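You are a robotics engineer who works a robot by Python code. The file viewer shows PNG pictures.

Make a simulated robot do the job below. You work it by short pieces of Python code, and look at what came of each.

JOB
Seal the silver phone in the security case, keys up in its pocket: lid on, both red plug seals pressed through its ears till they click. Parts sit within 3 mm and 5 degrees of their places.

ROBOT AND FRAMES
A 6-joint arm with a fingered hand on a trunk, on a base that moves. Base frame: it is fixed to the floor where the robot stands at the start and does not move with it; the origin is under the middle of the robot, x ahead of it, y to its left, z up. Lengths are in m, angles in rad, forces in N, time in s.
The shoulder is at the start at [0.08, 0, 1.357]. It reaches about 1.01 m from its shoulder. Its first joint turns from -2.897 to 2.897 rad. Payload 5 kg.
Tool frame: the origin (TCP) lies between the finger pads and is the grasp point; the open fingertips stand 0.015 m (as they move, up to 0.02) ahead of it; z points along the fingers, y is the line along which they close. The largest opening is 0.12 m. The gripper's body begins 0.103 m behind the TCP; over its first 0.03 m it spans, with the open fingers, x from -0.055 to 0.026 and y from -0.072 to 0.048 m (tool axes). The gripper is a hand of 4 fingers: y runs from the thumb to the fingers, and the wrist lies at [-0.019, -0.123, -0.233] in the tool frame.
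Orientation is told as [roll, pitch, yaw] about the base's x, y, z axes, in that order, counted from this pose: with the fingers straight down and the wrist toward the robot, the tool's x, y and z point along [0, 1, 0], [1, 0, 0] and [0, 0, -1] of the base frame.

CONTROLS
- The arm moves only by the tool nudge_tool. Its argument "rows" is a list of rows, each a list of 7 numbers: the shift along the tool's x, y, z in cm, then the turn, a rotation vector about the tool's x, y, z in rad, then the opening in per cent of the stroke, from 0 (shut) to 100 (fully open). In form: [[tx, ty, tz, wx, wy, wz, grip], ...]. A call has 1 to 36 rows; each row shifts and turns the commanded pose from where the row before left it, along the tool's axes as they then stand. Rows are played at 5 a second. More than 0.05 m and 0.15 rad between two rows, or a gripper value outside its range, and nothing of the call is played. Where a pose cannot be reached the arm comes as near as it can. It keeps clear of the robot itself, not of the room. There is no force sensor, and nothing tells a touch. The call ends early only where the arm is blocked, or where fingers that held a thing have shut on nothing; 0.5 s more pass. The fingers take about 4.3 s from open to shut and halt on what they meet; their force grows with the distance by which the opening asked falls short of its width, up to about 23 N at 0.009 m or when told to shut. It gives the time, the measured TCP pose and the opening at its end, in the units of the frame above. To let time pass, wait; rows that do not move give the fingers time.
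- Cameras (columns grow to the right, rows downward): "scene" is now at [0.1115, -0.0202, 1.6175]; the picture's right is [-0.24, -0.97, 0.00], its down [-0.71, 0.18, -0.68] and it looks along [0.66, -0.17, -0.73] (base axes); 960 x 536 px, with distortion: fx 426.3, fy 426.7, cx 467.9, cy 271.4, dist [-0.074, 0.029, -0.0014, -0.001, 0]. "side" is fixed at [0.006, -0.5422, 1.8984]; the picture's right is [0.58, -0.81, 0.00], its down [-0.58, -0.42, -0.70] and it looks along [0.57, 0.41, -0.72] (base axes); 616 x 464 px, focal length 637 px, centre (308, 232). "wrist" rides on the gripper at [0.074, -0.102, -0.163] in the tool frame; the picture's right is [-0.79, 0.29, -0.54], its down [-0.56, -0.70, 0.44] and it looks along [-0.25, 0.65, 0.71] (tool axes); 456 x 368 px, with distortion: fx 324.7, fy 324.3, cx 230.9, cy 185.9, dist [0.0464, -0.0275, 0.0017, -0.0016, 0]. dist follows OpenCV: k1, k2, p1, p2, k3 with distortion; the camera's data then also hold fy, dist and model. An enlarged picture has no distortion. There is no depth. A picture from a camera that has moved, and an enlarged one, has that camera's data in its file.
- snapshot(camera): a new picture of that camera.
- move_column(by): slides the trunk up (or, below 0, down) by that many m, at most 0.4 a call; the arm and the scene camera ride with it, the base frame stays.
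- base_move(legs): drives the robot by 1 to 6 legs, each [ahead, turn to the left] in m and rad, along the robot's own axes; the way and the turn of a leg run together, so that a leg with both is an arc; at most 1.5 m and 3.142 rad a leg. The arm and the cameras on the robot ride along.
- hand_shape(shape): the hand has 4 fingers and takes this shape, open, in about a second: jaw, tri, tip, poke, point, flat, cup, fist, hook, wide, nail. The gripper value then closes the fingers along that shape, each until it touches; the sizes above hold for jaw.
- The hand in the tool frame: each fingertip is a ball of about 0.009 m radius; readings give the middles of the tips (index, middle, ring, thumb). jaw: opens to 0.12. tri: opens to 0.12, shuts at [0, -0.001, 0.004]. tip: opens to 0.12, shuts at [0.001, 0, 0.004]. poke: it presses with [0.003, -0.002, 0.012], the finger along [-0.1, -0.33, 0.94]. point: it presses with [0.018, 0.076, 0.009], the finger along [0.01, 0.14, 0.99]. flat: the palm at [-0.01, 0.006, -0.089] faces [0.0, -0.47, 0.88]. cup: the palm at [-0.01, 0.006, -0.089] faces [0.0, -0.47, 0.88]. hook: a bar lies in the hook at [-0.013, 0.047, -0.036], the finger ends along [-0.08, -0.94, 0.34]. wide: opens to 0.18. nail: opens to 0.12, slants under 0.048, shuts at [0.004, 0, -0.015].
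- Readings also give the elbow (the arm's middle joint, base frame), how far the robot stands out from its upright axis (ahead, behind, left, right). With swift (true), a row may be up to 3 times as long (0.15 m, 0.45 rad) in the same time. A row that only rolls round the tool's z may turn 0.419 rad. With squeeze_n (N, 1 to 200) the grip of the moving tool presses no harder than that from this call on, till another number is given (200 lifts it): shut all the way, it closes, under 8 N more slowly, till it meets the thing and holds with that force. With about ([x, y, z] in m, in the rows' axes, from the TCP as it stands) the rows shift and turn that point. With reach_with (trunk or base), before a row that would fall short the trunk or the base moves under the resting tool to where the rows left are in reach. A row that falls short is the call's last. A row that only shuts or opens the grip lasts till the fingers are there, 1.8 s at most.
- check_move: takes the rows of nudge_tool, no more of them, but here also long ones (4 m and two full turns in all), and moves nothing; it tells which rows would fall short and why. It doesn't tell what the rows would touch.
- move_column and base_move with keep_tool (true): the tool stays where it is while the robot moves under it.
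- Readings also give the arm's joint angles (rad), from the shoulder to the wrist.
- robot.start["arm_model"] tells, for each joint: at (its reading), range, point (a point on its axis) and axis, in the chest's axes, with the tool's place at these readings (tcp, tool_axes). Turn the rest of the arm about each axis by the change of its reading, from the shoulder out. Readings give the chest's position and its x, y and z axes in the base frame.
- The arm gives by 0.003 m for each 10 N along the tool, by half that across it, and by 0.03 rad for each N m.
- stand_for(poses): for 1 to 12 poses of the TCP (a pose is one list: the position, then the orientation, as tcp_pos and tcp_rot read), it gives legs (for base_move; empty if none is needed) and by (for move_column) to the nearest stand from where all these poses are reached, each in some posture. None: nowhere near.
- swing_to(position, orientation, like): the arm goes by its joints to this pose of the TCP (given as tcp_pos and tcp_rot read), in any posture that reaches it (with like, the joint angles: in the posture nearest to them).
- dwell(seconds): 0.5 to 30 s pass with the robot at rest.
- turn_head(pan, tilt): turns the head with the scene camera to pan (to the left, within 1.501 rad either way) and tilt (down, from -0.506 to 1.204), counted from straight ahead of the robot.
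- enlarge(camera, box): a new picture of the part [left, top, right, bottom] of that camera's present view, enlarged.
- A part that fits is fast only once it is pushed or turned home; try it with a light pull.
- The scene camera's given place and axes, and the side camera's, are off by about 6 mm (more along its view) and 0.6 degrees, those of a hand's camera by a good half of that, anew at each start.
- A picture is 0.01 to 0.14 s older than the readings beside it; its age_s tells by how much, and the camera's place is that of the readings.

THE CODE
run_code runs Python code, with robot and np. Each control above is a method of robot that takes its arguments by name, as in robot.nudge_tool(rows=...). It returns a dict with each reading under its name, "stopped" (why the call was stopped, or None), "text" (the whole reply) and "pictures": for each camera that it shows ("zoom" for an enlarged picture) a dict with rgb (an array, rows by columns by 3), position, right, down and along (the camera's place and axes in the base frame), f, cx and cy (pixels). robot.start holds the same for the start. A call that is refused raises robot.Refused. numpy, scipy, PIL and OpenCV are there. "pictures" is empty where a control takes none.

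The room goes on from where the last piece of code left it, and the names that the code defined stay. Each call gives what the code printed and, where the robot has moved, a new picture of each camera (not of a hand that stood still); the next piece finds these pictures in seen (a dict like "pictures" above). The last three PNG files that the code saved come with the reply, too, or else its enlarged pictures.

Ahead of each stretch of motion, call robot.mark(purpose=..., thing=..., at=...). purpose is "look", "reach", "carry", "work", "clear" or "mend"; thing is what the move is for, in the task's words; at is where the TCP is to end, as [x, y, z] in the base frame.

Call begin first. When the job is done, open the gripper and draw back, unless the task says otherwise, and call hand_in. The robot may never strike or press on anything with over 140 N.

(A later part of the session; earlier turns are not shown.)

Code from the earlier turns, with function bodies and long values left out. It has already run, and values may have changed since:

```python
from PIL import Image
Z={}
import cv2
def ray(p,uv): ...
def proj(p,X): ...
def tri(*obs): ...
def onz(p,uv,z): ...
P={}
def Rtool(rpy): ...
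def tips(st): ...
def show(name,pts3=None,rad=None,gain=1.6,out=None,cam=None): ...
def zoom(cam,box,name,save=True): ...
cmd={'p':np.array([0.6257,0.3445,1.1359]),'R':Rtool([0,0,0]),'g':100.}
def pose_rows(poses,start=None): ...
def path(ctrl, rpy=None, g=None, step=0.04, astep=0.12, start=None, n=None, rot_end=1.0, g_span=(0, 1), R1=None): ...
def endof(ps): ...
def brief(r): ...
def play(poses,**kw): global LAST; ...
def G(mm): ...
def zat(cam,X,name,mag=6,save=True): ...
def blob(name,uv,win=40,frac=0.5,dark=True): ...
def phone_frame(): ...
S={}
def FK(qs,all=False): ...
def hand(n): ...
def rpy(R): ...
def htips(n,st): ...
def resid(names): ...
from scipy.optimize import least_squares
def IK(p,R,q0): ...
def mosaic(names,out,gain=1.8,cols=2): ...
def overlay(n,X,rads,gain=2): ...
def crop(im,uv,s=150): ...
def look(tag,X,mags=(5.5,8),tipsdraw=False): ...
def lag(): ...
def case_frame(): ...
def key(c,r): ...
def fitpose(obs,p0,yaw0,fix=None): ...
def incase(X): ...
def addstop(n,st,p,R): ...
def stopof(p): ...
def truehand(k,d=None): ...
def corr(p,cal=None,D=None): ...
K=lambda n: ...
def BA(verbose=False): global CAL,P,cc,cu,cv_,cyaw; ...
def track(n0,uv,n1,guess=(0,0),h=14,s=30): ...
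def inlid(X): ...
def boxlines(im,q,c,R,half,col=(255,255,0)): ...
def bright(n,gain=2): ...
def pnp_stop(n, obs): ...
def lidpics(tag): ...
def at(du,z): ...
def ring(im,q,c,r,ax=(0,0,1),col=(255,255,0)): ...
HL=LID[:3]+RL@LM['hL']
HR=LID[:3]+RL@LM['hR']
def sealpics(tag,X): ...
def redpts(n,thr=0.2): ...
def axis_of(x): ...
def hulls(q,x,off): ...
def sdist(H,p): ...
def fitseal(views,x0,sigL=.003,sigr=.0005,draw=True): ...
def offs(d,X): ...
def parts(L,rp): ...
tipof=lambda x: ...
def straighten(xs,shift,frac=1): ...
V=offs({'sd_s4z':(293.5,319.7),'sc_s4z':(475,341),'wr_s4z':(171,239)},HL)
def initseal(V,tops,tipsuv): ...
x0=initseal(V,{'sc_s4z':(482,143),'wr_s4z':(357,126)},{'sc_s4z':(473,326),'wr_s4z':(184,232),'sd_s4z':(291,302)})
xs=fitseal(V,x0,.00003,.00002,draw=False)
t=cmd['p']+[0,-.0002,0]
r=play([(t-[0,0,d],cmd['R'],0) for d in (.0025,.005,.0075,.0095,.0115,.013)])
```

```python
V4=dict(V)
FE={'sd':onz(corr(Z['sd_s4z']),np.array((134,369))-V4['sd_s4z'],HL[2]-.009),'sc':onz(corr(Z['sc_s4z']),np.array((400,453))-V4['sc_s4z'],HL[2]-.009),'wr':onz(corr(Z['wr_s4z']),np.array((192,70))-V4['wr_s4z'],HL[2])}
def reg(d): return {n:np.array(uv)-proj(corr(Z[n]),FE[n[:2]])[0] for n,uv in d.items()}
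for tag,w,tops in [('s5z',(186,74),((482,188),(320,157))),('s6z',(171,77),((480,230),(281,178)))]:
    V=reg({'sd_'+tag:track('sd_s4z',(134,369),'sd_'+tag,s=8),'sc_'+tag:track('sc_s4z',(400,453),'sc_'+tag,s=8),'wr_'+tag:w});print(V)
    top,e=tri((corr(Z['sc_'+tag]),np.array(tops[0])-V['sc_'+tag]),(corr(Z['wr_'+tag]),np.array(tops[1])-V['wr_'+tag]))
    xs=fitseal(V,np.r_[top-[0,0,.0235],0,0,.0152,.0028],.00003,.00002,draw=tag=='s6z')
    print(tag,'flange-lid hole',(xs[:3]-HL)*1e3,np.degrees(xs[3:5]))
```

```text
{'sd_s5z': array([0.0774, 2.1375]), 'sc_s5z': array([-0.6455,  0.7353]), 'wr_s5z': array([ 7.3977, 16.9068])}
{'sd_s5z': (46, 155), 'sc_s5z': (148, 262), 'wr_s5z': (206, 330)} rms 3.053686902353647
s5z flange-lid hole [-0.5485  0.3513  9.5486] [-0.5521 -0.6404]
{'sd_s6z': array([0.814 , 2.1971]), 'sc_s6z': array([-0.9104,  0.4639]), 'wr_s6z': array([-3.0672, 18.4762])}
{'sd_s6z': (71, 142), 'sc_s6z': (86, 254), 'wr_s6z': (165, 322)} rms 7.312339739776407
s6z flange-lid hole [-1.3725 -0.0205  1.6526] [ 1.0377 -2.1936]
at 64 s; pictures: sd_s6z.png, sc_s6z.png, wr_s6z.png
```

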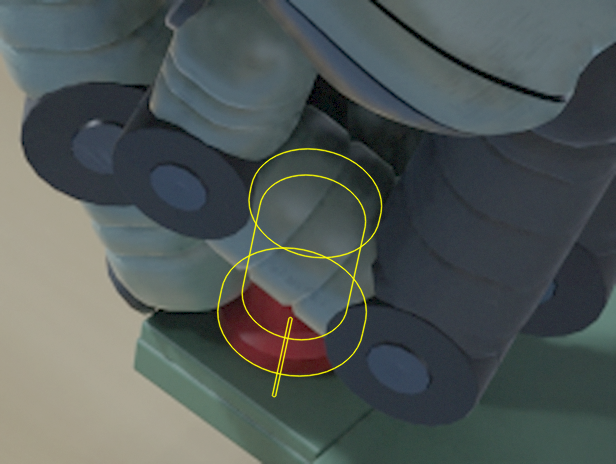

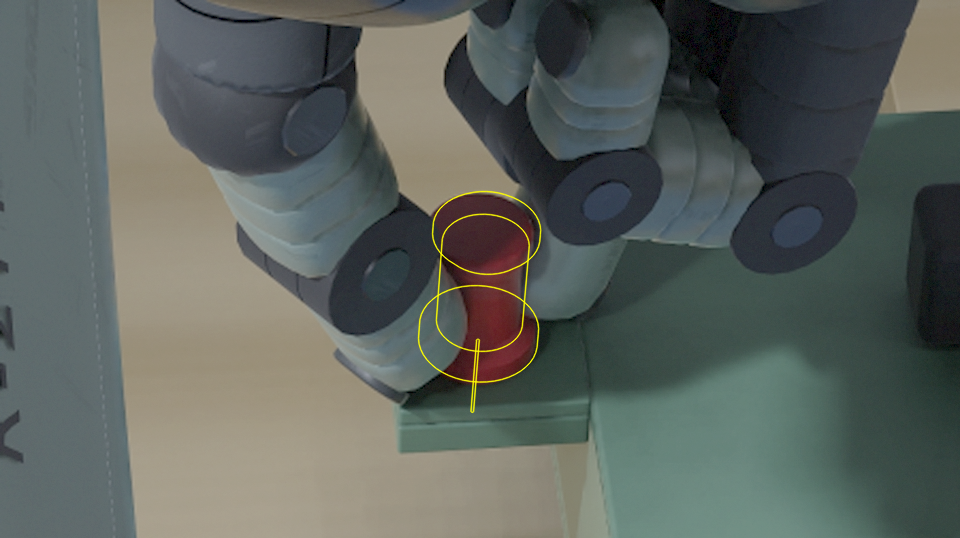

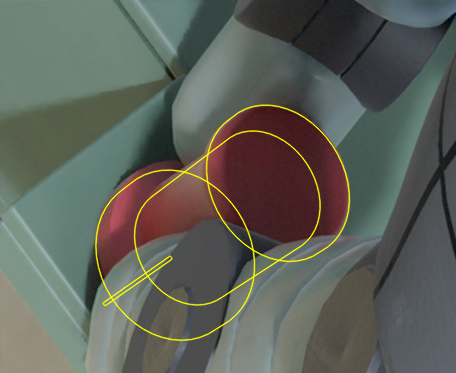

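```python
def fitseal(views,x0,draw=True,L=.0152,rp=.0028):
    Q={n:corr(Z[n]) for n in views};PT={n:redpts(n) for n in views};x=np.array(x0[:5],float);ex=lambda y:np.r_[y,L,rp]
    for gate in (12,6,3.5,2.5):
        sel={n:PT[n][np.abs(sdist(hulls(Q[n],ex(x),views[n]),PT[n]))<gate] for n in views}
        f=lambda y:np.concatenate([sdist(hulls(Q[n],ex(y),views[n]),sel[n]) for n in views])
        s=least_squares(f,x,loss='cauchy',f_scale=gate/3,x_scale=[.001]*3+[.03]*2);x=s.x
    print({n:(len(sel[n]),len(PT[n])) for n in views},'rms',np.sqrt(np.mean(s.fun**2)))
    if draw:
        for n in views:
            im=bright(n,1.9)
            for h in hulls(Q[n],ex(x),views[n]): cv2.polylines(im,[(h.points[h.vertices]*16).astype(np.int32)],True,(255,255,0),1,cv2.LINE_AA,4)
            Image.fromarray(im).save(n+'.png')
    return ex(x)
FE['wr']=onz(corr(Z['wr_s4z']),np.array((32,210))-V4['wr_s4z'],HL[2])
for tag,g,tops in [('s5z',(-8,1),((482,188),(320,157))),('s6z',(-14,8),((480,230),(281,178)))]:
    V=reg({'sd_'+tag:track('sd_s4z',(134,369),'sd_'+tag,s=8),'sc_'+tag:track('sc_s4z',(400,453),'sc_'+tag,s=8),'wr_'+tag:track('wr_s4z',(32,210),'wr_'+tag,g,h=17,s=6)});print(V)
    top,e=tri((corr(Z['sc_'+tag]),np.array(tops[0])-V['sc_'+tag]),(corr(Z['wr_'+tag]),np.array(tops[1])-V['wr_'+tag]))
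    xs=fitseal(V,np.r_[top-[0,0,.0235],0,0],draw=tag=='s6z')
    print(tag,'flange-lid hole',(xs[:3]-HL)*1e3,np.degrees(xs[3:5]))
```

```text
{'sd_s5z': array([0.0774, 2.1375]), 'sc_s5z': array([-0.6455,  0.7353]), 'wr_s5z': array([ 7.7951, 14.8298])}
{'sd_s5z': (48, 155), 'sc_s5z': (154, 262), 'wr_s5z': (200, 330)} rms 0.8926154396756671
s5z flange-lid hole [-0.6733  0.4817  9.5109] [-0.4274 -0.6235]
{'sd_s6z': array([0.814 , 2.1971]), 'sc_s6z': array([-0.9104,  0.4639]), 'wr_s6z': array([ 7.4603, 12.5568])}
{'sd_s6z': (52, 142), 'sc_s6z': (141, 254), 'wr_s6z': (196, 322)} rms 0.9305109825814362
s6z flange-lid hole [-0.6658  0.0935  0.7483] [0.0507 0.0109]
at 64 s; pictures: sd_s6z.png, sc_s6z.png, wr_s6z.png
```

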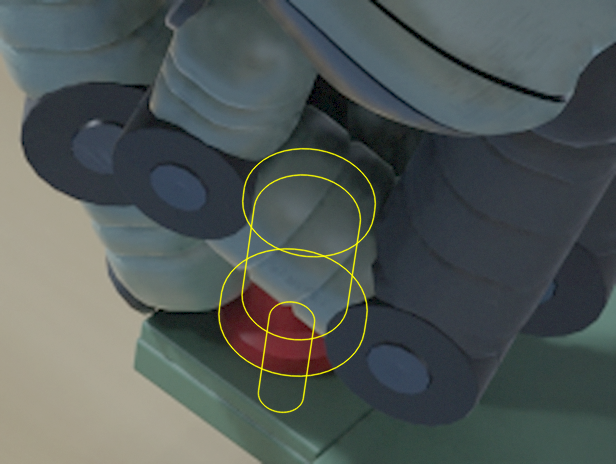

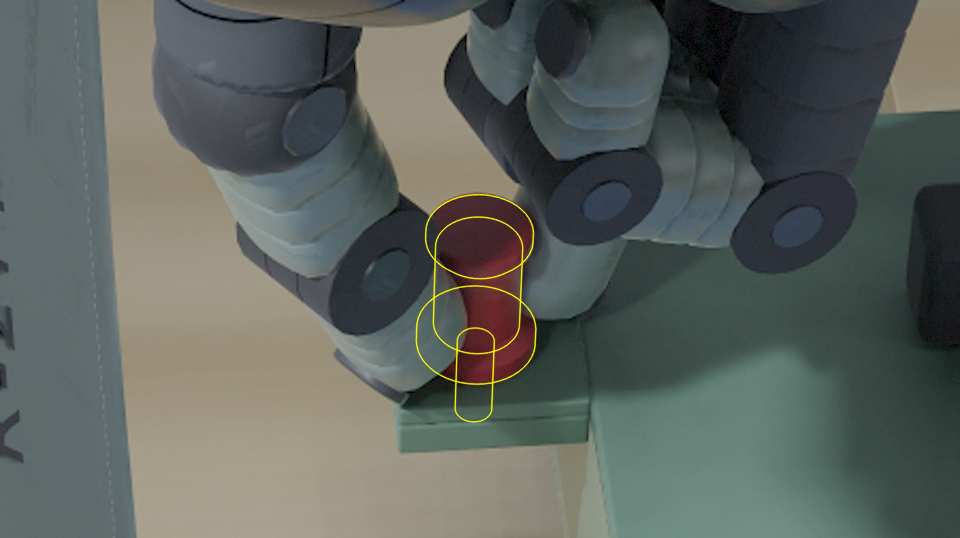

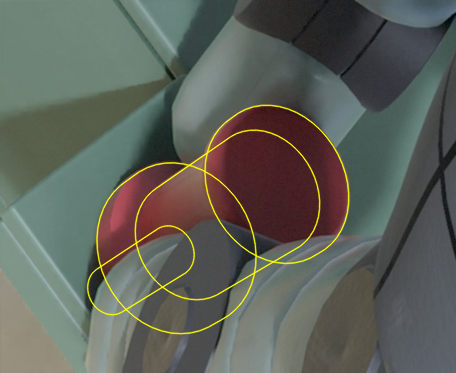

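```python
t=cmd['p'].copy()
robot.mark(purpose='work',thing='red plug seal',at=[float(t[0]),float(t[1]),0.938])
r=play([(t+[0,0,d],cmd['R'],0) for d in (.002,.004,.0055)]);S['s7']=r
sealpics('s7z',HL+[0,0,.016]);addstop('wr_s7z',r,cmd['p'].copy(),cmd['R'].copy())
print('ear',track('sc_s6z',(400,453),'sc_s7z',s=14),'cap',track('sc_s6z',(480,200),'sc_s7z',h=22,s=18),'flange',track('sc_s6z',(495,375),'sc_s7z',h=22,s=18),'knuckle',track('sc_s6z',(797,226),'sc_s7z',h=35,s=18))
```

```text
stopped None
t 65.0
tcp_pos [0.7458, -0.2144, 0.9383]
tcp_rot [0.017, -0.012, -1.296]
width 0.0079
fingertips [[0.0022, 0.0112, 0.0053], [-0.011, -0.0015, -0.0686], [-0.0337, -0.0052, -0.0786], [0.0018, -0.0162, 0.0035]]
joint angles [0.162, 0.693, 0.0, 1.288, -0.581, -1.637, 0.997]
elbow [0.365, -0.048, 1.0679]
chest position [0.0001, -0.0003, 1.358]
cmd [ 0.7456 -0.2151  0.9385] [ 0.018  -0.0154 -1.3001] 0
hand [ 0.7445 -0.2138  0.9374] [ 0.016  -0.0132 -1.2984]
ear (np.float64(397.0860055536032), np.float64(452.5184945166111)) cap (np.float64(477.18280343711376), np.float64(198.98995198309422)) flange (np.float64(491.75976191461086), np.float64(374.16007344424725)) knuckle (np.float64(792.1830098927021), np.float64(221.85716868937016))
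at 65 s; pictures: scene, wrist, side, sd_s7z.png, sc_s7z.png, wr_s7z.png
```

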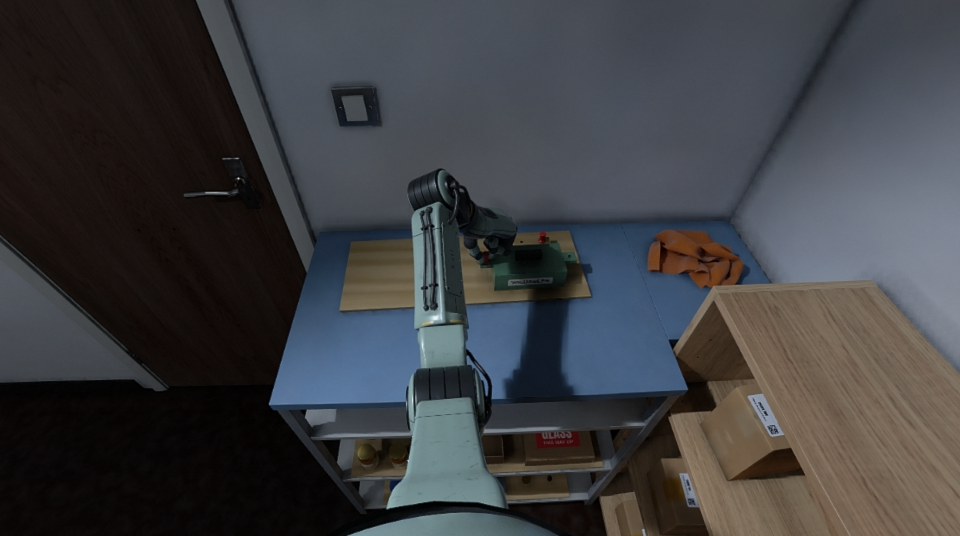

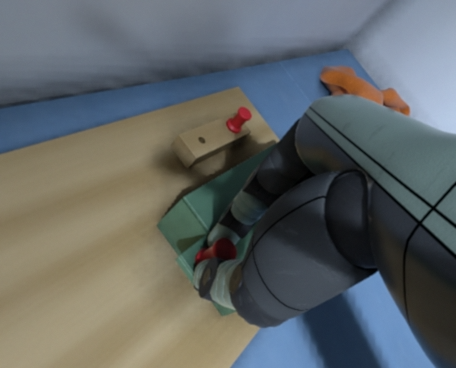

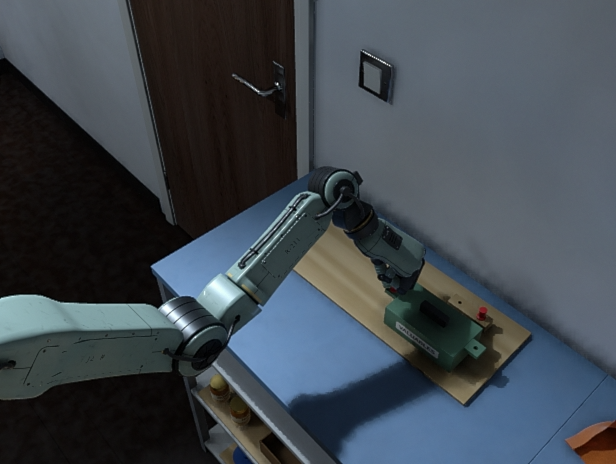

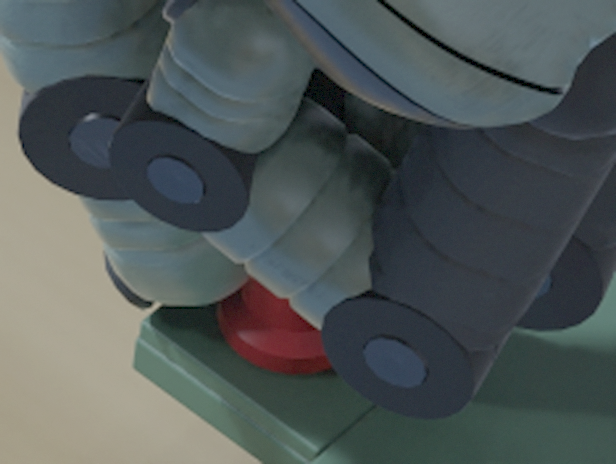

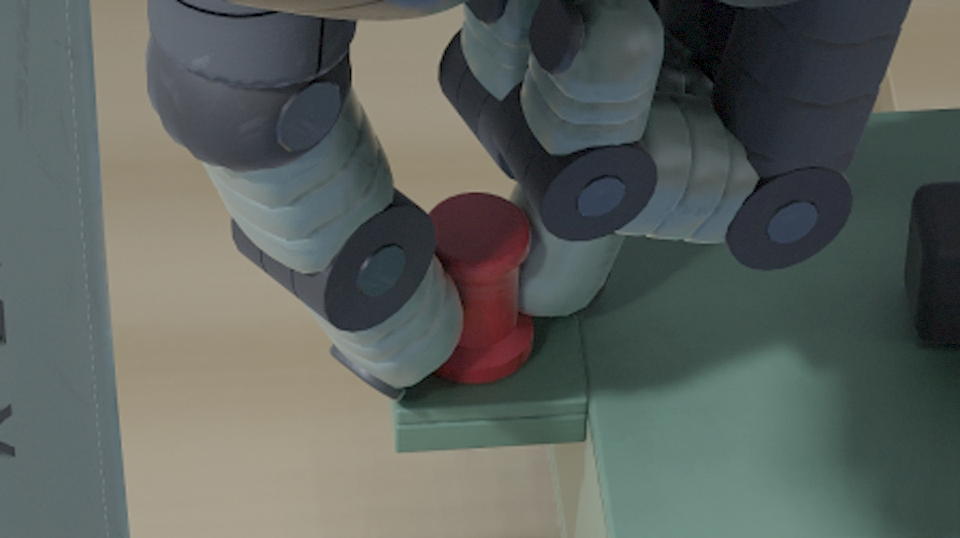

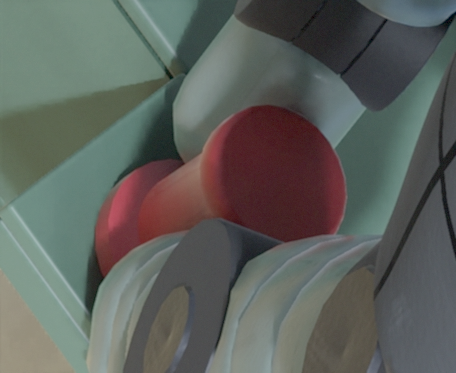

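```python
t=cmd['p'].copy()
r=play([(t+[0,0,d],cmd['R'],0) for d in (.001,.002)]);S['s8']=r
sealpics('s8z',HL+[0,0,.016])
print('ear',track('sc_s6z',(400,453),'sc_s8z',s=14),'cap',track('sc_s6z',(480,200),'sc_s8z',h=22,s=18),'flange',track('sc_s6z',(495,375),'sc_s8z',h=22,s=18),'knuckle',track('sc_s6z',(797,226),'sc_s8z',h=35,s=24))
```

```text
stopped None
t 65.4
tcp_pos [0.7459, -0.2145, 0.9387]
tcp_rot [0.015, -0.011, -1.296]
width 0.0079
fingertips [[0.0022, 0.0112, 0.0053], [-0.011, -0.0015, -0.0686], [-0.0337, -0.0052, -0.0786], [0.0009, -0.0168, 0.0032]]
joint angles [0.162, 0.693, 0.0, 1.29, -0.581, -1.641, 0.995]
elbow [0.365, -0.048, 1.0679]
chest position [0.0005, -0.0005, 1.358]
cmd [ 0.7456 -0.2151  0.9405] [ 0.018  -0.0154 -1.3001] 0
hand [ 0.7445 -0.2138  0.9378] [ 0.0146 -0.0122 -1.2976]
ear (np.float64(396.78682892024517), np.float64(452.588655680418)) cap (np.float64(476.9260373786092), np.float64(198.9835946522653)) flange (np.float64(490.1802397817373), np.float64(374.8608895689249)) knuckle (np.float64(791.9087957367301), np.float64(218.88026006519794))
at 65 s; pictures: scene, wrist, side, sd_s8z.png, sc_s8z.png, wr_s8z.png
```

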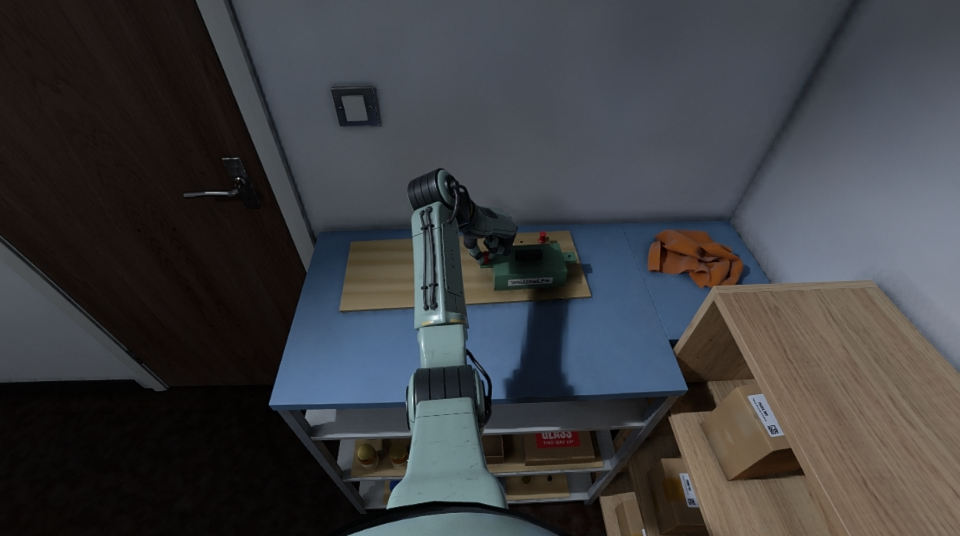

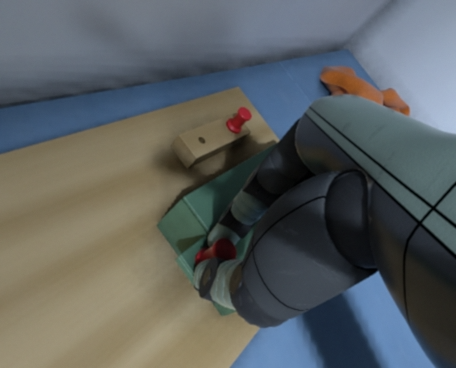

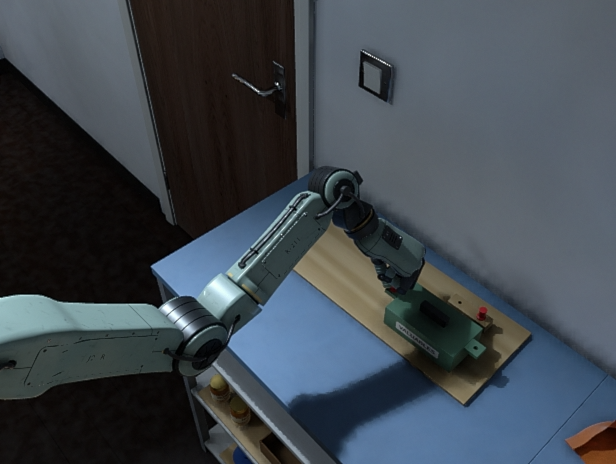

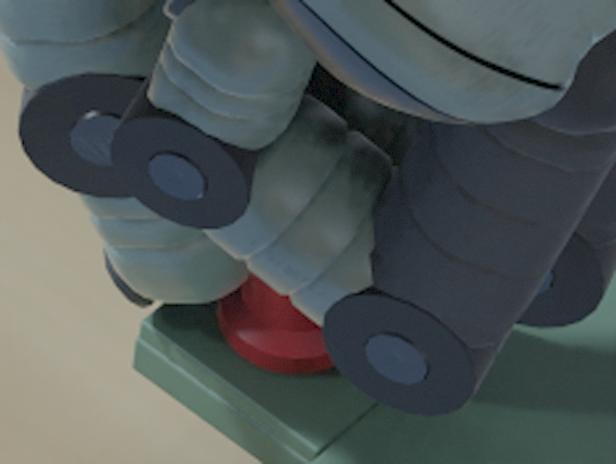

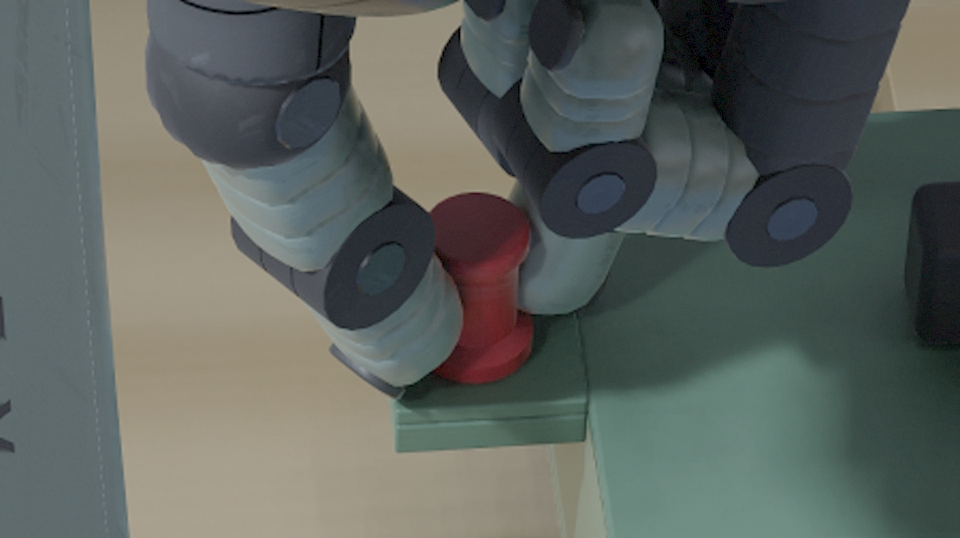

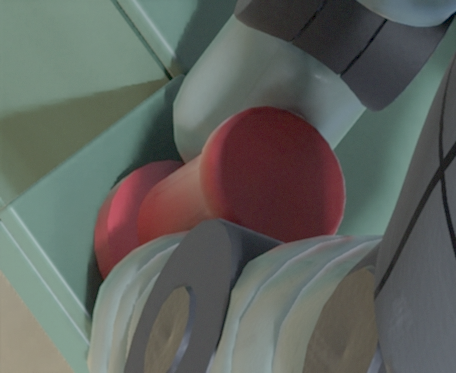

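```python
X,e=tri((corr(Z['sd_s1']),(194,189)),(corr(Z['sc_s1']),(413,276)));hp,hR=truehand(K('wr_s1'));m=hR.T@(X-hp);print(m,e,incase(X))
for yaw in (-1.0,-1.05,-1.1):
    R1=Rtool([0,0,yaw]);t=P['sealR']-[0,0,.0098]-R1@np.array([.0012,-.0008,.004])
    print(yaw,incase(t+R1@m),incase(t+R1@(m+[0,-.011,0])),IK(t,R1,S['s1']['joint angles']))
```

```text
[-0.0107 -0.0319 -0.022 ] [np.float64(0.00038230634927166585), np.float64(0.00038230634927155895)] [62.7 16.1  8. ]
-1.0 [ 58.7 -37.7   9.5] [ 51.3 -29.6   9.5] (array([ 0.4119,  1.0098,  0.    ,  0.5714, -0.3939, -1.0558,  0.6911]), np.float64(4.5551095603464075e-12))
-1.05 [ 59.5 -36.3   9.5] [ 52.4 -27.8   9.5] (array([ 0.404 ,  1.0292,  0.    ,  0.5309, -0.4285, -1.0596,  0.7617]), np.float64(2.4061094584761082e-12))
-1.1 [ 60.3 -34.8   9.5] [ 53.7 -26.    9.5] (array([ 0.3964,  1.0542,  0.    ,  0.4785, -0.4629, -1.0598,  0.8348]), np.float64(2.0049623820344307e-11))
at 65 s; pictures: none, as the robot has not moved
```

```python
R1=Rtool([0,0,-1.05]);t=P['sealR']-[0,0,.0098]-R1@np.array([.0012,-.0008,.004])-[.0004,0,0]
p0=cmd['p'].copy();up=p0+[0,0,.024]
ps0=[(p0-[0,0,.002],cmd['R'],G(12)),(p0-[0,0,.002],cmd['R'],G(26))]+[(p0+[0,0,d],cmd['R'],G(26)) for d in (.002,.011,.024)]
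ps=path([up+[0,0,.035],t+[0,0,.095],t+[0,0,.03]],R1=R1,start=endof(ps0),step=.032,rot_end=.9)
ps+=[(t+[0,0,d],R1,G(26)) for d in (.02,.011,.004,0)]
for p,R,g in ps: print(p,incase(p),rpy(R)[2].round(2))
txt=robot.check_move(rows=pose_rows(ps0+ps))['text'];print(txt)
if txt.startswith('every row'):
    robot.mark(purpose='clear',thing='red plug seal',at=[float(a) for a in up])
    r=play(ps0)
    robot.mark(purpose='reach',thing='red plug seal',at=[float(a) for a in t])
    r=play(ps);S['t1']=r
    look('t1',P['sealR']-[0,0,.01],(8,13,3));addstop('wr_t1',r,cmd['p'].copy(),cmd['R'].copy())
```

```text
[ 0.7481 -0.2213  0.9754] [ 1.4 87.4 57.9] -1.28
[ 0.7549 -0.2387  0.9834] [11.1 71.5 65.8] -1.25
[ 0.7641 -0.262   0.9874] [24.2 50.1 69.8] -1.22
[ 0.7745 -0.2885  0.9877] [39.  25.8 70.2] -1.18
[ 0.7852 -0.3157  0.9843] [54.3  0.8 66.7] -1.14
[ 0.7952 -0.3412  0.9765] [ 68.5 -22.5  59. ] -1.1
[ 0.8033 -0.3617  0.964 ] [ 80.  -41.3  46.5] -1.07
[ 0.8078 -0.3731  0.948 ] [ 86.4 -51.8  30.4] -1.05
[ 0.8087 -0.3755  0.935 ] [ 87.7 -54.   17.5] -1.05
[ 0.8087 -0.3755  0.925 ] [ 87.7 -54.    7.5] -1.05
[ 0.8087 -0.3755  0.916 ] [ 87.7 -54.   -1.5] -1.05
[ 0.8087 -0.3755  0.909 ] [ 87.7 -54.   -8.5] -1.05
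[ 0.8087 -0.3755  0.905 ] [ 87.7 -54.  -12.5] -1.05
every row is in reach
fingertips at the last pose, as now bent (base frame): [[0.816, -0.384, 0.9], [0.798, -0.379, 0.974], [0.778, -0.387, 0.983], [0.802, -0.361, 0.902]]
stopped None
t 67.6
tcp_pos [0.7439, -0.2154, 0.9656]
tcp_rot [0.02, -0.013, -1.297]
width 0.0288
fingertips [[0.0011, 0.0219, 0.0053], [-0.0128, -0.0042, -0.0554], [-0.0333, -0.0085, -0.0657], [-0.0001, -0.0245, 0.0034]]
joint angles [0.164, 0.714, 0.0, 1.333, -0.583, -1.691, 0.96]
elbow [0.3725, -0.0485, 1.0747]
chest position [-0.0002, -0.0001, 1.358]
cmd [ 0.7456 -0.2151  0.9645] [ 0.018  -0.0154 -1.3001] 21.666666666666668
stopped None
t 70.6
tcp_pos [0.8087, -0.3763, 0.9062]
tcp_rot [0.002, 0.002, -1.051]
width 0.0288
fingertips [[0.0011, 0.0219, 0.0053], [-0.0128, -0.0042, -0.0554], [-0.0331, -0.0077, -0.0646], [-0.0001, -0.0245, 0.0034]]
joint angles [0.405, 1.026, 0.0, 0.539, -0.424, -1.061, 0.761]
elbow [0.417, -0.1448, 1.1782]
chest position [0.0, -0.0, 1.3581]
cmd [ 0.8087 -0.3755  0.905 ] [ 0.    0.   -1.05] 21.666666666666668
hand [ 0.8101 -0.3756  0.9049] [ 0.003  -0.003  -1.0492]
at 71 s; pictures: scene, wrist, side, sd_t1.png, sc_t1.png, wr_t1.png
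```

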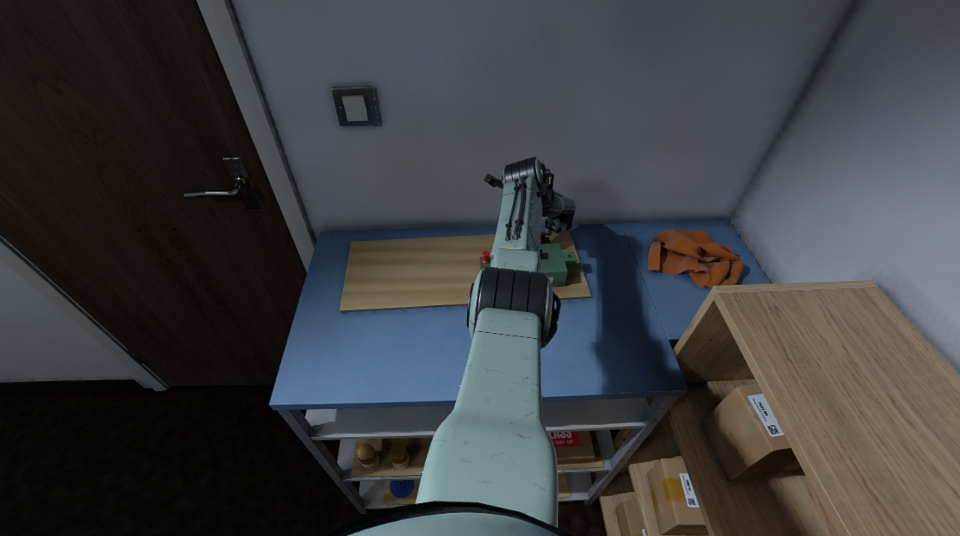

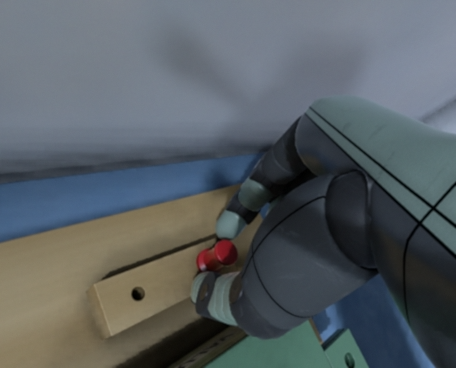

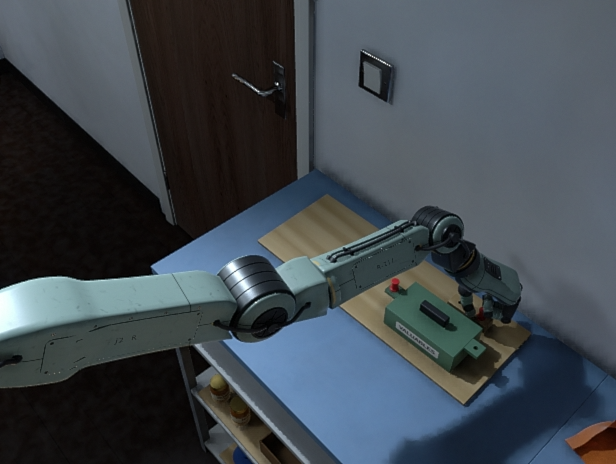

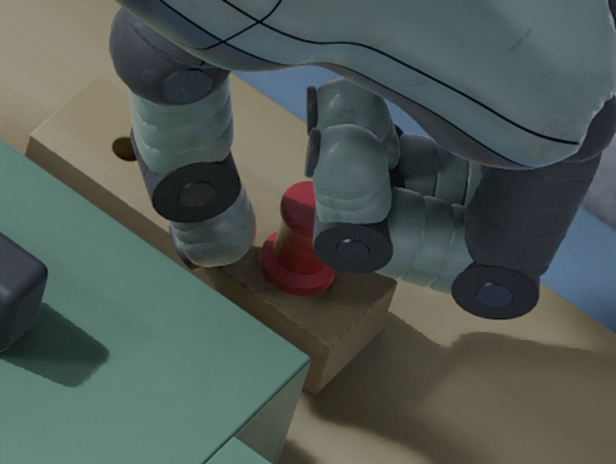

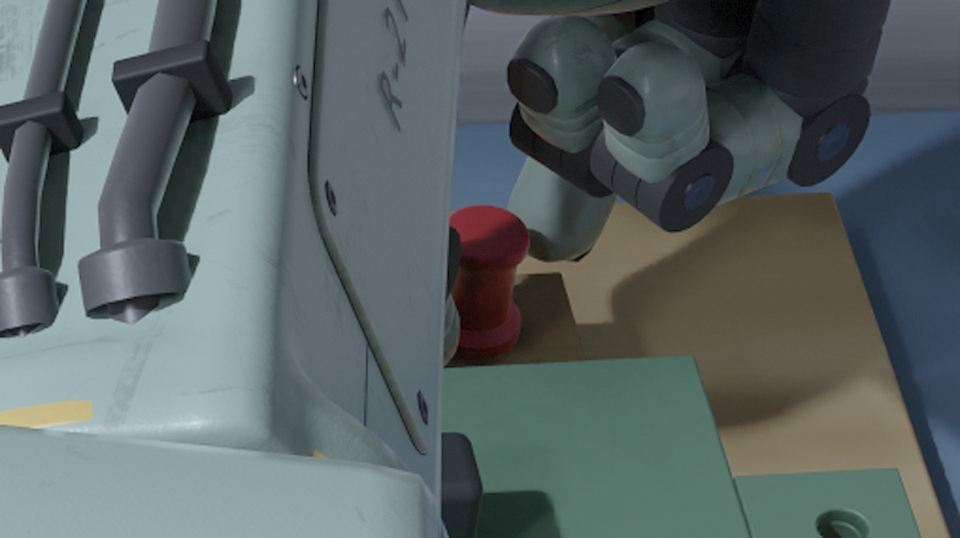

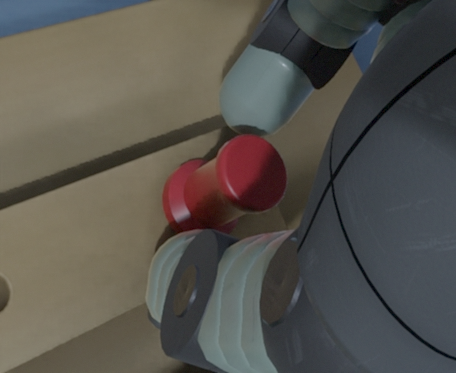

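```python
pnp_stop('wr_t1',[('wr_t1',(255.5,172),P['sealR'])])
hp,hR=truehand(K('wr_t1'));print('seal top in tool',hR.T@(P['sealR']-hp))
pnp_stop('wr_s2',[('wr_s2',(253.5,173),P['sealL'])])
hp,hR=truehand(K('wr_s2'));print('first seal when pinched',hR.T@(P['sealL']-hp))
```

```text
pnp [-0.4  0.1] [-0.2  0.4  0.   1.2  1.1 -0.6] hand [ 0.8098 -0.3752  0.9049] -cmd [ 1.1  0.3 -0.1]
seal top in tool [ 0.0005 -0.0009 -0.0059]
pnp [-0.1 -0.2] [ 0.3  0.1 -0.2  0.1  0.1  0.2] hand [ 0.8173 -0.3266  0.9037] -cmd [ 0.3 -0.  -1.5]
first seal when pinched [ 0.0019 -0.0007 -0.0073]
at 71 s; pictures: none, as the robot has not moved
```

```python
r=play([(cmd['p'].copy(),cmd['R'],0),(cmd['p'].copy(),cmd['R'],0)],squeeze_n=8);S['t2']=r
ft=np.array(r['fingertips'])
if 0.024<np.linalg.norm(ft[0]-ft[3])<0.031 and abs(ft[0][0]-ft[3][0])<.0045:
    R1=Rtool([0,0,-1.45]);SP=np.array([0.002,-0.0015,0])
    t=HR-R1@SP;t[2]=0.961
    robot.mark(purpose='carry',thing='red plug seal',at=[float(t[0]),float(t[1]),0.956])
    p0=cmd['p']+np.array([.0005,0,0])
    ps0=[(p0+[0,0,d],cmd['R'],0) for d in (.003,.008,.015,.024,.036,.05)]
    ps=path([p0+[0,0,.08],t+[0,0,.03],t],R1=R1,start=endof(ps0),step=.024)
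    r=play(ps0+ps);S['t3']=r
    sealpics('t3z',HR+[0,0,.016]);addstop('wr_t3z',r,cmd['p'].copy(),cmd['R'].copy())
    for c in ['sd_','sc_','wr_']: print(c,proj(corr(Z[c+'t3z']),HR))
else: look('t2',P['sealR']-[0,0,.01],(8,13,3))
```

```text
stopped None
t 72.7
tcp_pos [0.8092, -0.3752, 0.905]
tcp_rot [0.002, 0.002, -1.051]
width 0.0121
fingertips [[0.0034, 0.0111, 0.0038], [-0.0113, -0.0043, -0.0662], [-0.0333, -0.0064, -0.0737], [0.0003, -0.0151, 0.0028]]
joint angles [0.405, 1.026, 0.0, 0.536, -0.426, -1.059, 0.761]
elbow [0.4166, -0.1444, 1.1805]
chest position [0.0, -0.0001, 1.358]
cmd [ 0.8087 -0.3755  0.905 ] [ 0.    0.   -1.05] 0
stopped None
t 75.8
tcp_pos [0.7144, -0.4055, 0.9621]
tcp_rot [0.002, -0.005, -1.448]
width 0.0114
fingertips [[0.0021, 0.0138, 0.004], [-0.0104, -0.0029, -0.0689], [-0.0334, -0.005, -0.0781], [0.0012, -0.0134, 0.0035]]
joint angles [0.443, 0.846, 0.0, 1.068, -0.536, -1.534, 0.922]
elbow [0.3776, -0.142, 1.1154]
chest position [0.0001, 0.0001, 1.3581]
cmd [ 0.7129 -0.4035  0.961 ] [ 0.    0.   -1.45] 0.0
hand [ 0.7154 -0.4045  0.9627] [ 0.0012 -0.006  -1.4492]
sd_ [[282.8449 318.9586]]
sc_ [[465.0179 345.2348]]
wr_ [[161.7491 224.424 ]]
at 76 s; pictures: scene, wrist, side, sd_t3z.png, sc_t3z.png, wr_t3z.png
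```

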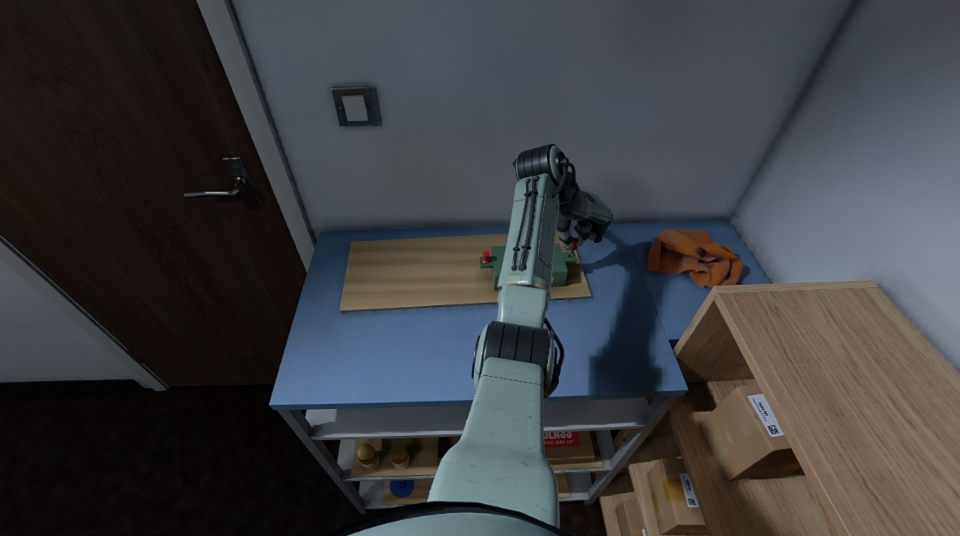

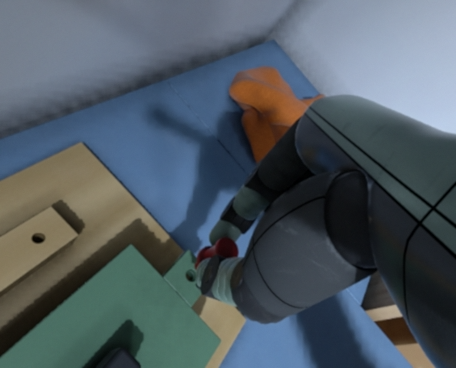

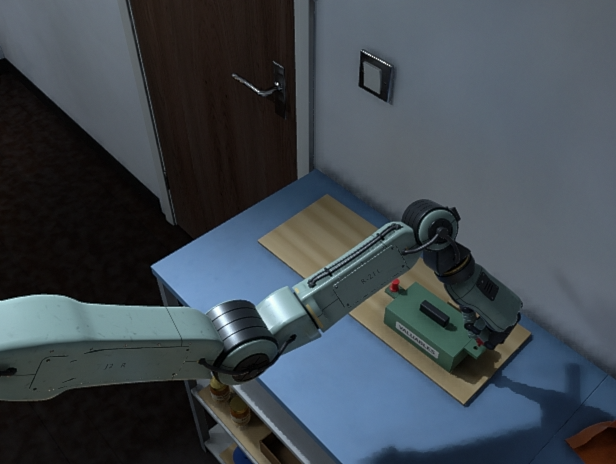

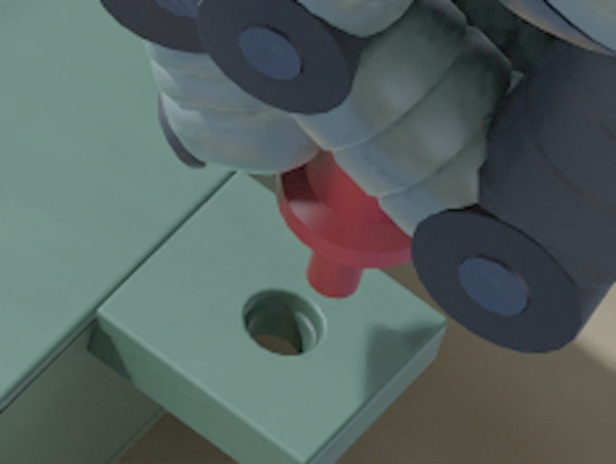

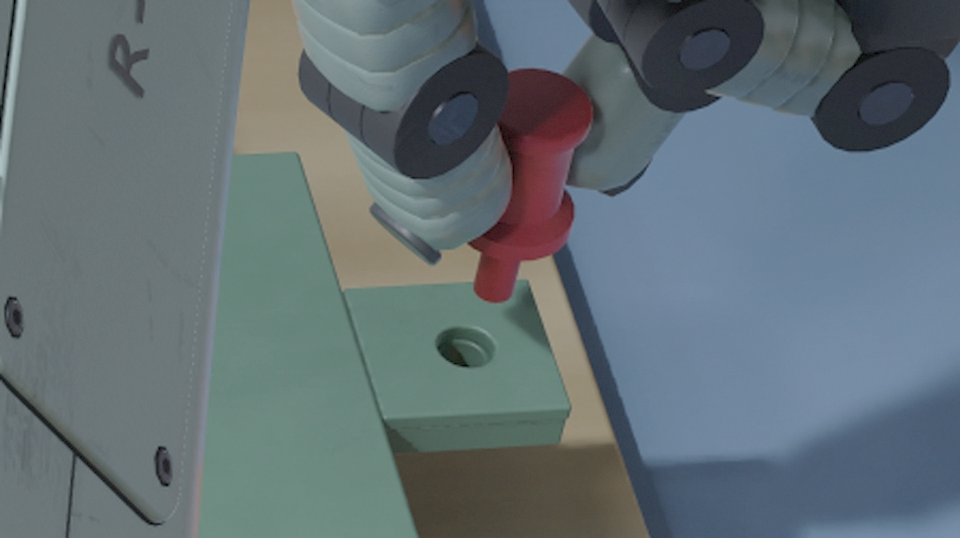

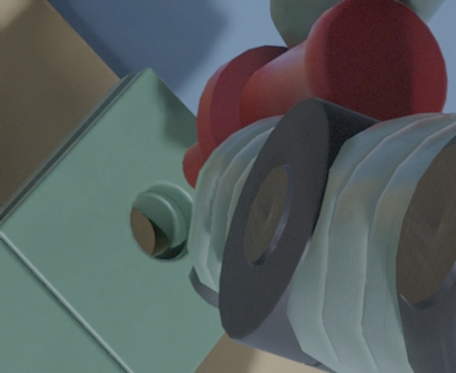

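```python
V=offs({'sd_t3z':(284.5,321),'sc_t3z':(466,346),'wr_t3z':(163,221.5)},HR);print(V)
x0=initseal(V,{'sc_t3z':(538,103),'wr_t3z':(379,66)},{'sc_t3z':(493,288),'wr_t3z':(205,168),'sd_t3z':(333,277)})
xs=fitseal(V,x0);Vt3=dict(V)
print('tip-lid hole',(tipof(xs)-HR)*1e3,'tip-case hole',(tipof(xs)-P['case_holeR'])*1e3,np.degrees(xs[3:5]))
```

```text
{'sd_t3z': array([1.6551, 2.0414]), 'sc_t3z': array([0.9821, 0.7652]), 'wr_t3z': array([ 1.2509, -2.924 ])}
[0.0001 0.0001 0.0001 0.     0.0001]
{'sd_t3z': (101, 199), 'sc_t3z': (189, 291), 'wr_t3z': (189, 367)} rms 0.8982836819792593
tip-lid hole [ 1.4347 -3.1815  9.5962] tip-case hole [ 1.1195 -3.2116 12.4629] [-0.0302  0.0211]
at 76 s; pictures: sd_t3z.png, sc_t3z.png, wr_t3z.png
```

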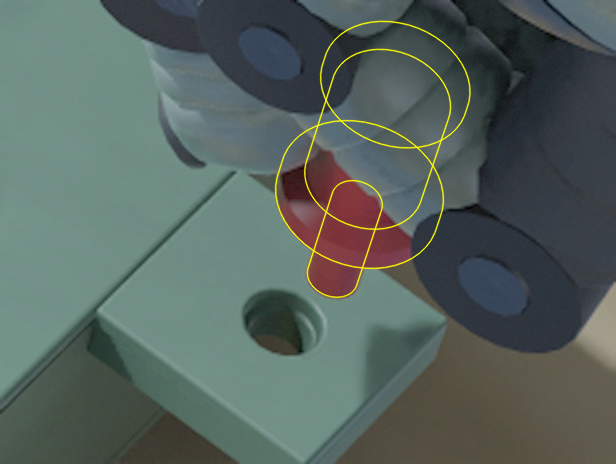

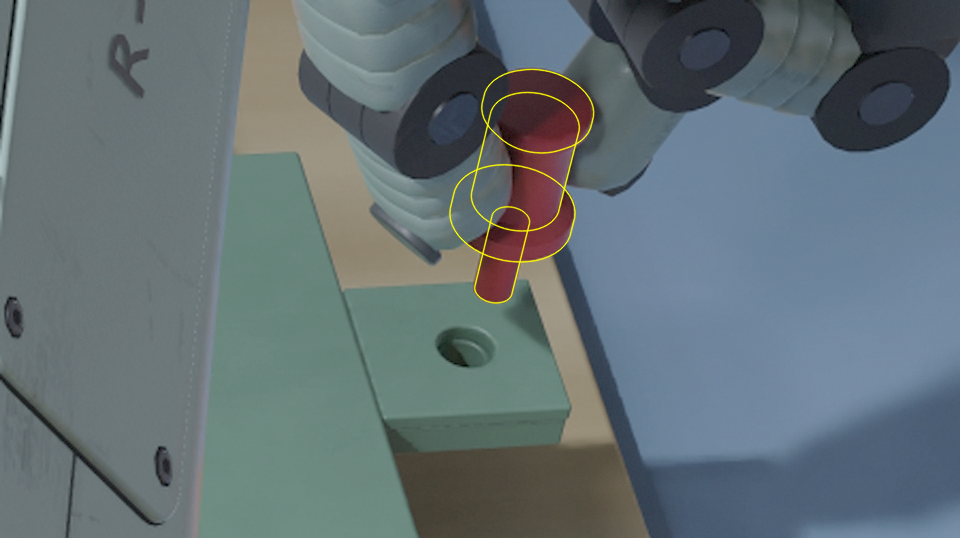

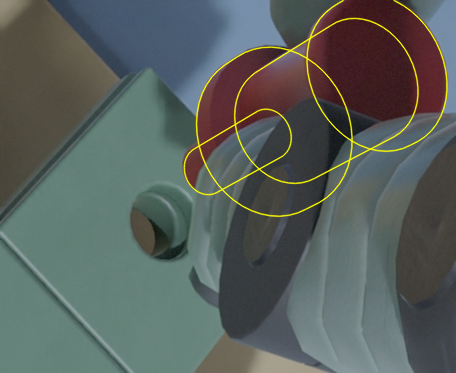

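```python
t=cmd['p']+[-.0003,.0023,0]
r=play(path([t-[0,0,.001],t-[0,0,.0062]],n=3));S['t4']=r
sealpics('t4z',HR+[0,0,.016]);addstop('wr_t4z',r,cmd['p'].copy(),cmd['R'].copy())
for c in ['sd_','sc_','wr_']: print(c,proj(corr(Z[c+'t4z']),HR))
REF={'sd':(98,314),'sc':(569,408),'wr':(149,69)}
FE={c:onz(corr(Z[c+'_t3z']),np.array(uv)-Vt3[c+'_t3z'],HR[2]) for c,uv in REF.items()}
def autoreg(tag):
    d={}
    for c,uv in REF.items():
        n=c+'_'+tag;g=proj(corr(Z[n]),FE[c])[0]-uv;d[n]=track(c+'_t3z',uv,n,g,h=22,s=22 if c=='wr' else 8)
    print(d);return reg(d)
V=autoreg('t4z');print(V)
```

```text
stopped None
t 76.7
tcp_pos [0.7129, -0.4015, 0.9533]
tcp_rot [0.0, -0.005, -1.446]
width 0.0114
fingertips [[0.0021, 0.0138, 0.004], [-0.0104, -0.0029, -0.0689], [-0.0334, -0.005, -0.0781], [0.0012, -0.0134, 0.0035]]
joint angles [0.438, 0.833, 0.0, 1.072, -0.538, -1.527, 0.929]
elbow [0.3749, -0.1409, 1.1125]
chest position [0.0, -0.0001, 1.358]
cmd [ 0.7126 -0.4012  0.9548] [ 0.    0.   -1.45] 0.0
hand [ 0.713  -0.4002  0.9527] [ 0.0006 -0.0041 -1.4475]
sd_ [[282.8449 318.9586]]
sc_ [[463.5346 345.0945]]
wr_ [[161.076  225.3299]]
{'sd_t4z': (np.float64(97.93939379555059), np.float64(313.840108630734)), 'sc_t4z': (np.float64(567.7038283742513), np.float64(407.8871932578328)), 'wr_t4z': (np.float64(127.7187520939151), np.float64(95.6019434280673))}
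{'sd_t4z': array([1.5944, 1.8816]), 'sc_t4z': array([1.1748, 0.8153]), 'wr_t4z': array([-18.0413,  23.4015])}
at 77 s; pictures: scene, wrist, side, sd_t4z.png, sc_t4z.png, wr_t4z.png
```

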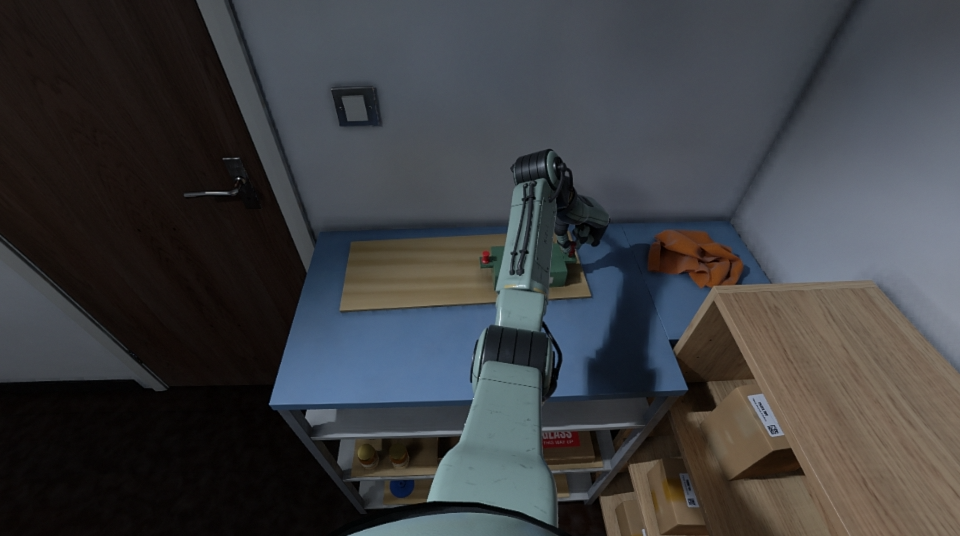

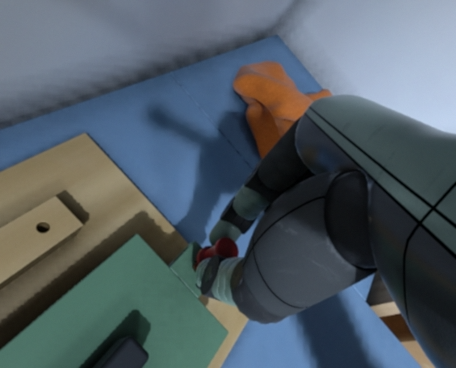

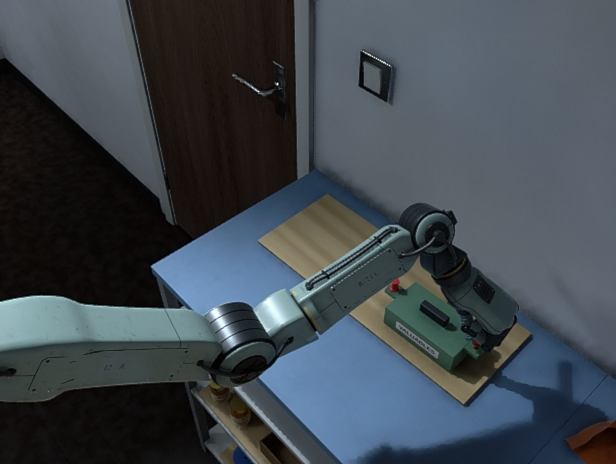

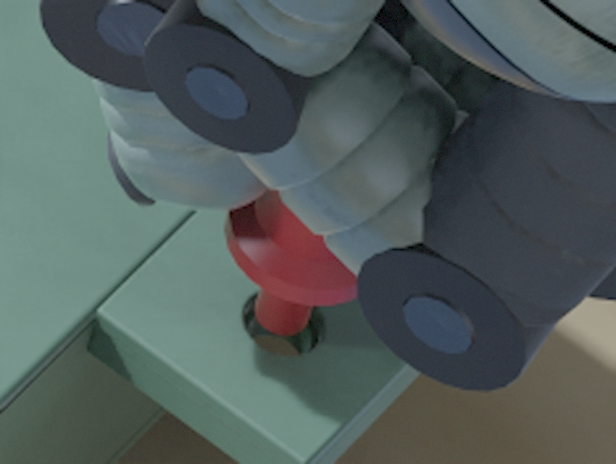

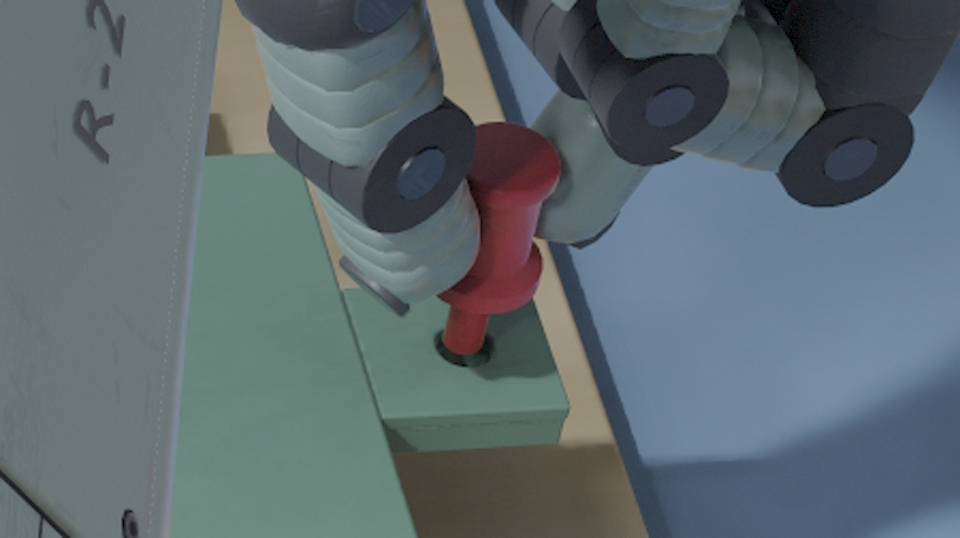

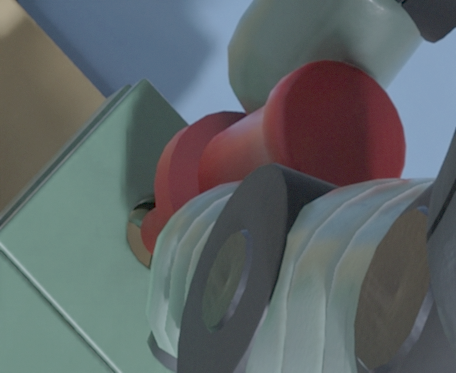

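```python
V.update(reg({'wr_t4z':(144.5,80)}));print(V)
x0=initseal(V,{'sc_t4z':(506,157),'wr_t4z':(338,132)},{'sc_t4z':(463,341),'wr_t4z':(163,233),'sd_t4z':(282,315)})
xs=fitseal(V,x0,draw=False)
print('tip-lid hole',(tipof(xs)-HR)*1e3,'tip-case hole',(tipof(xs)-P['case_holeR'])*1e3,np.degrees(xs[3:5]))
```

```text
{'sd_t4z': array([1.5944, 1.8816]), 'sc_t4z': array([1.1748, 0.8153]), 'wr_t4z': array([-1.26  ,  7.7996])}
[0.0001 0.0001 0.0001 0.0001 0.0001]
{'sd_t4z': (73, 195), 'sc_t4z': (196, 290), 'wr_t4z': (203, 370)} rms 1.106827960349441
tip-lid hole [-0.1815  0.7904  0.9418] tip-case hole [-0.4967  0.7603  3.8084] [0.1172 0.0789]
at 77 s; pictures: none, as the robot has not moved
```

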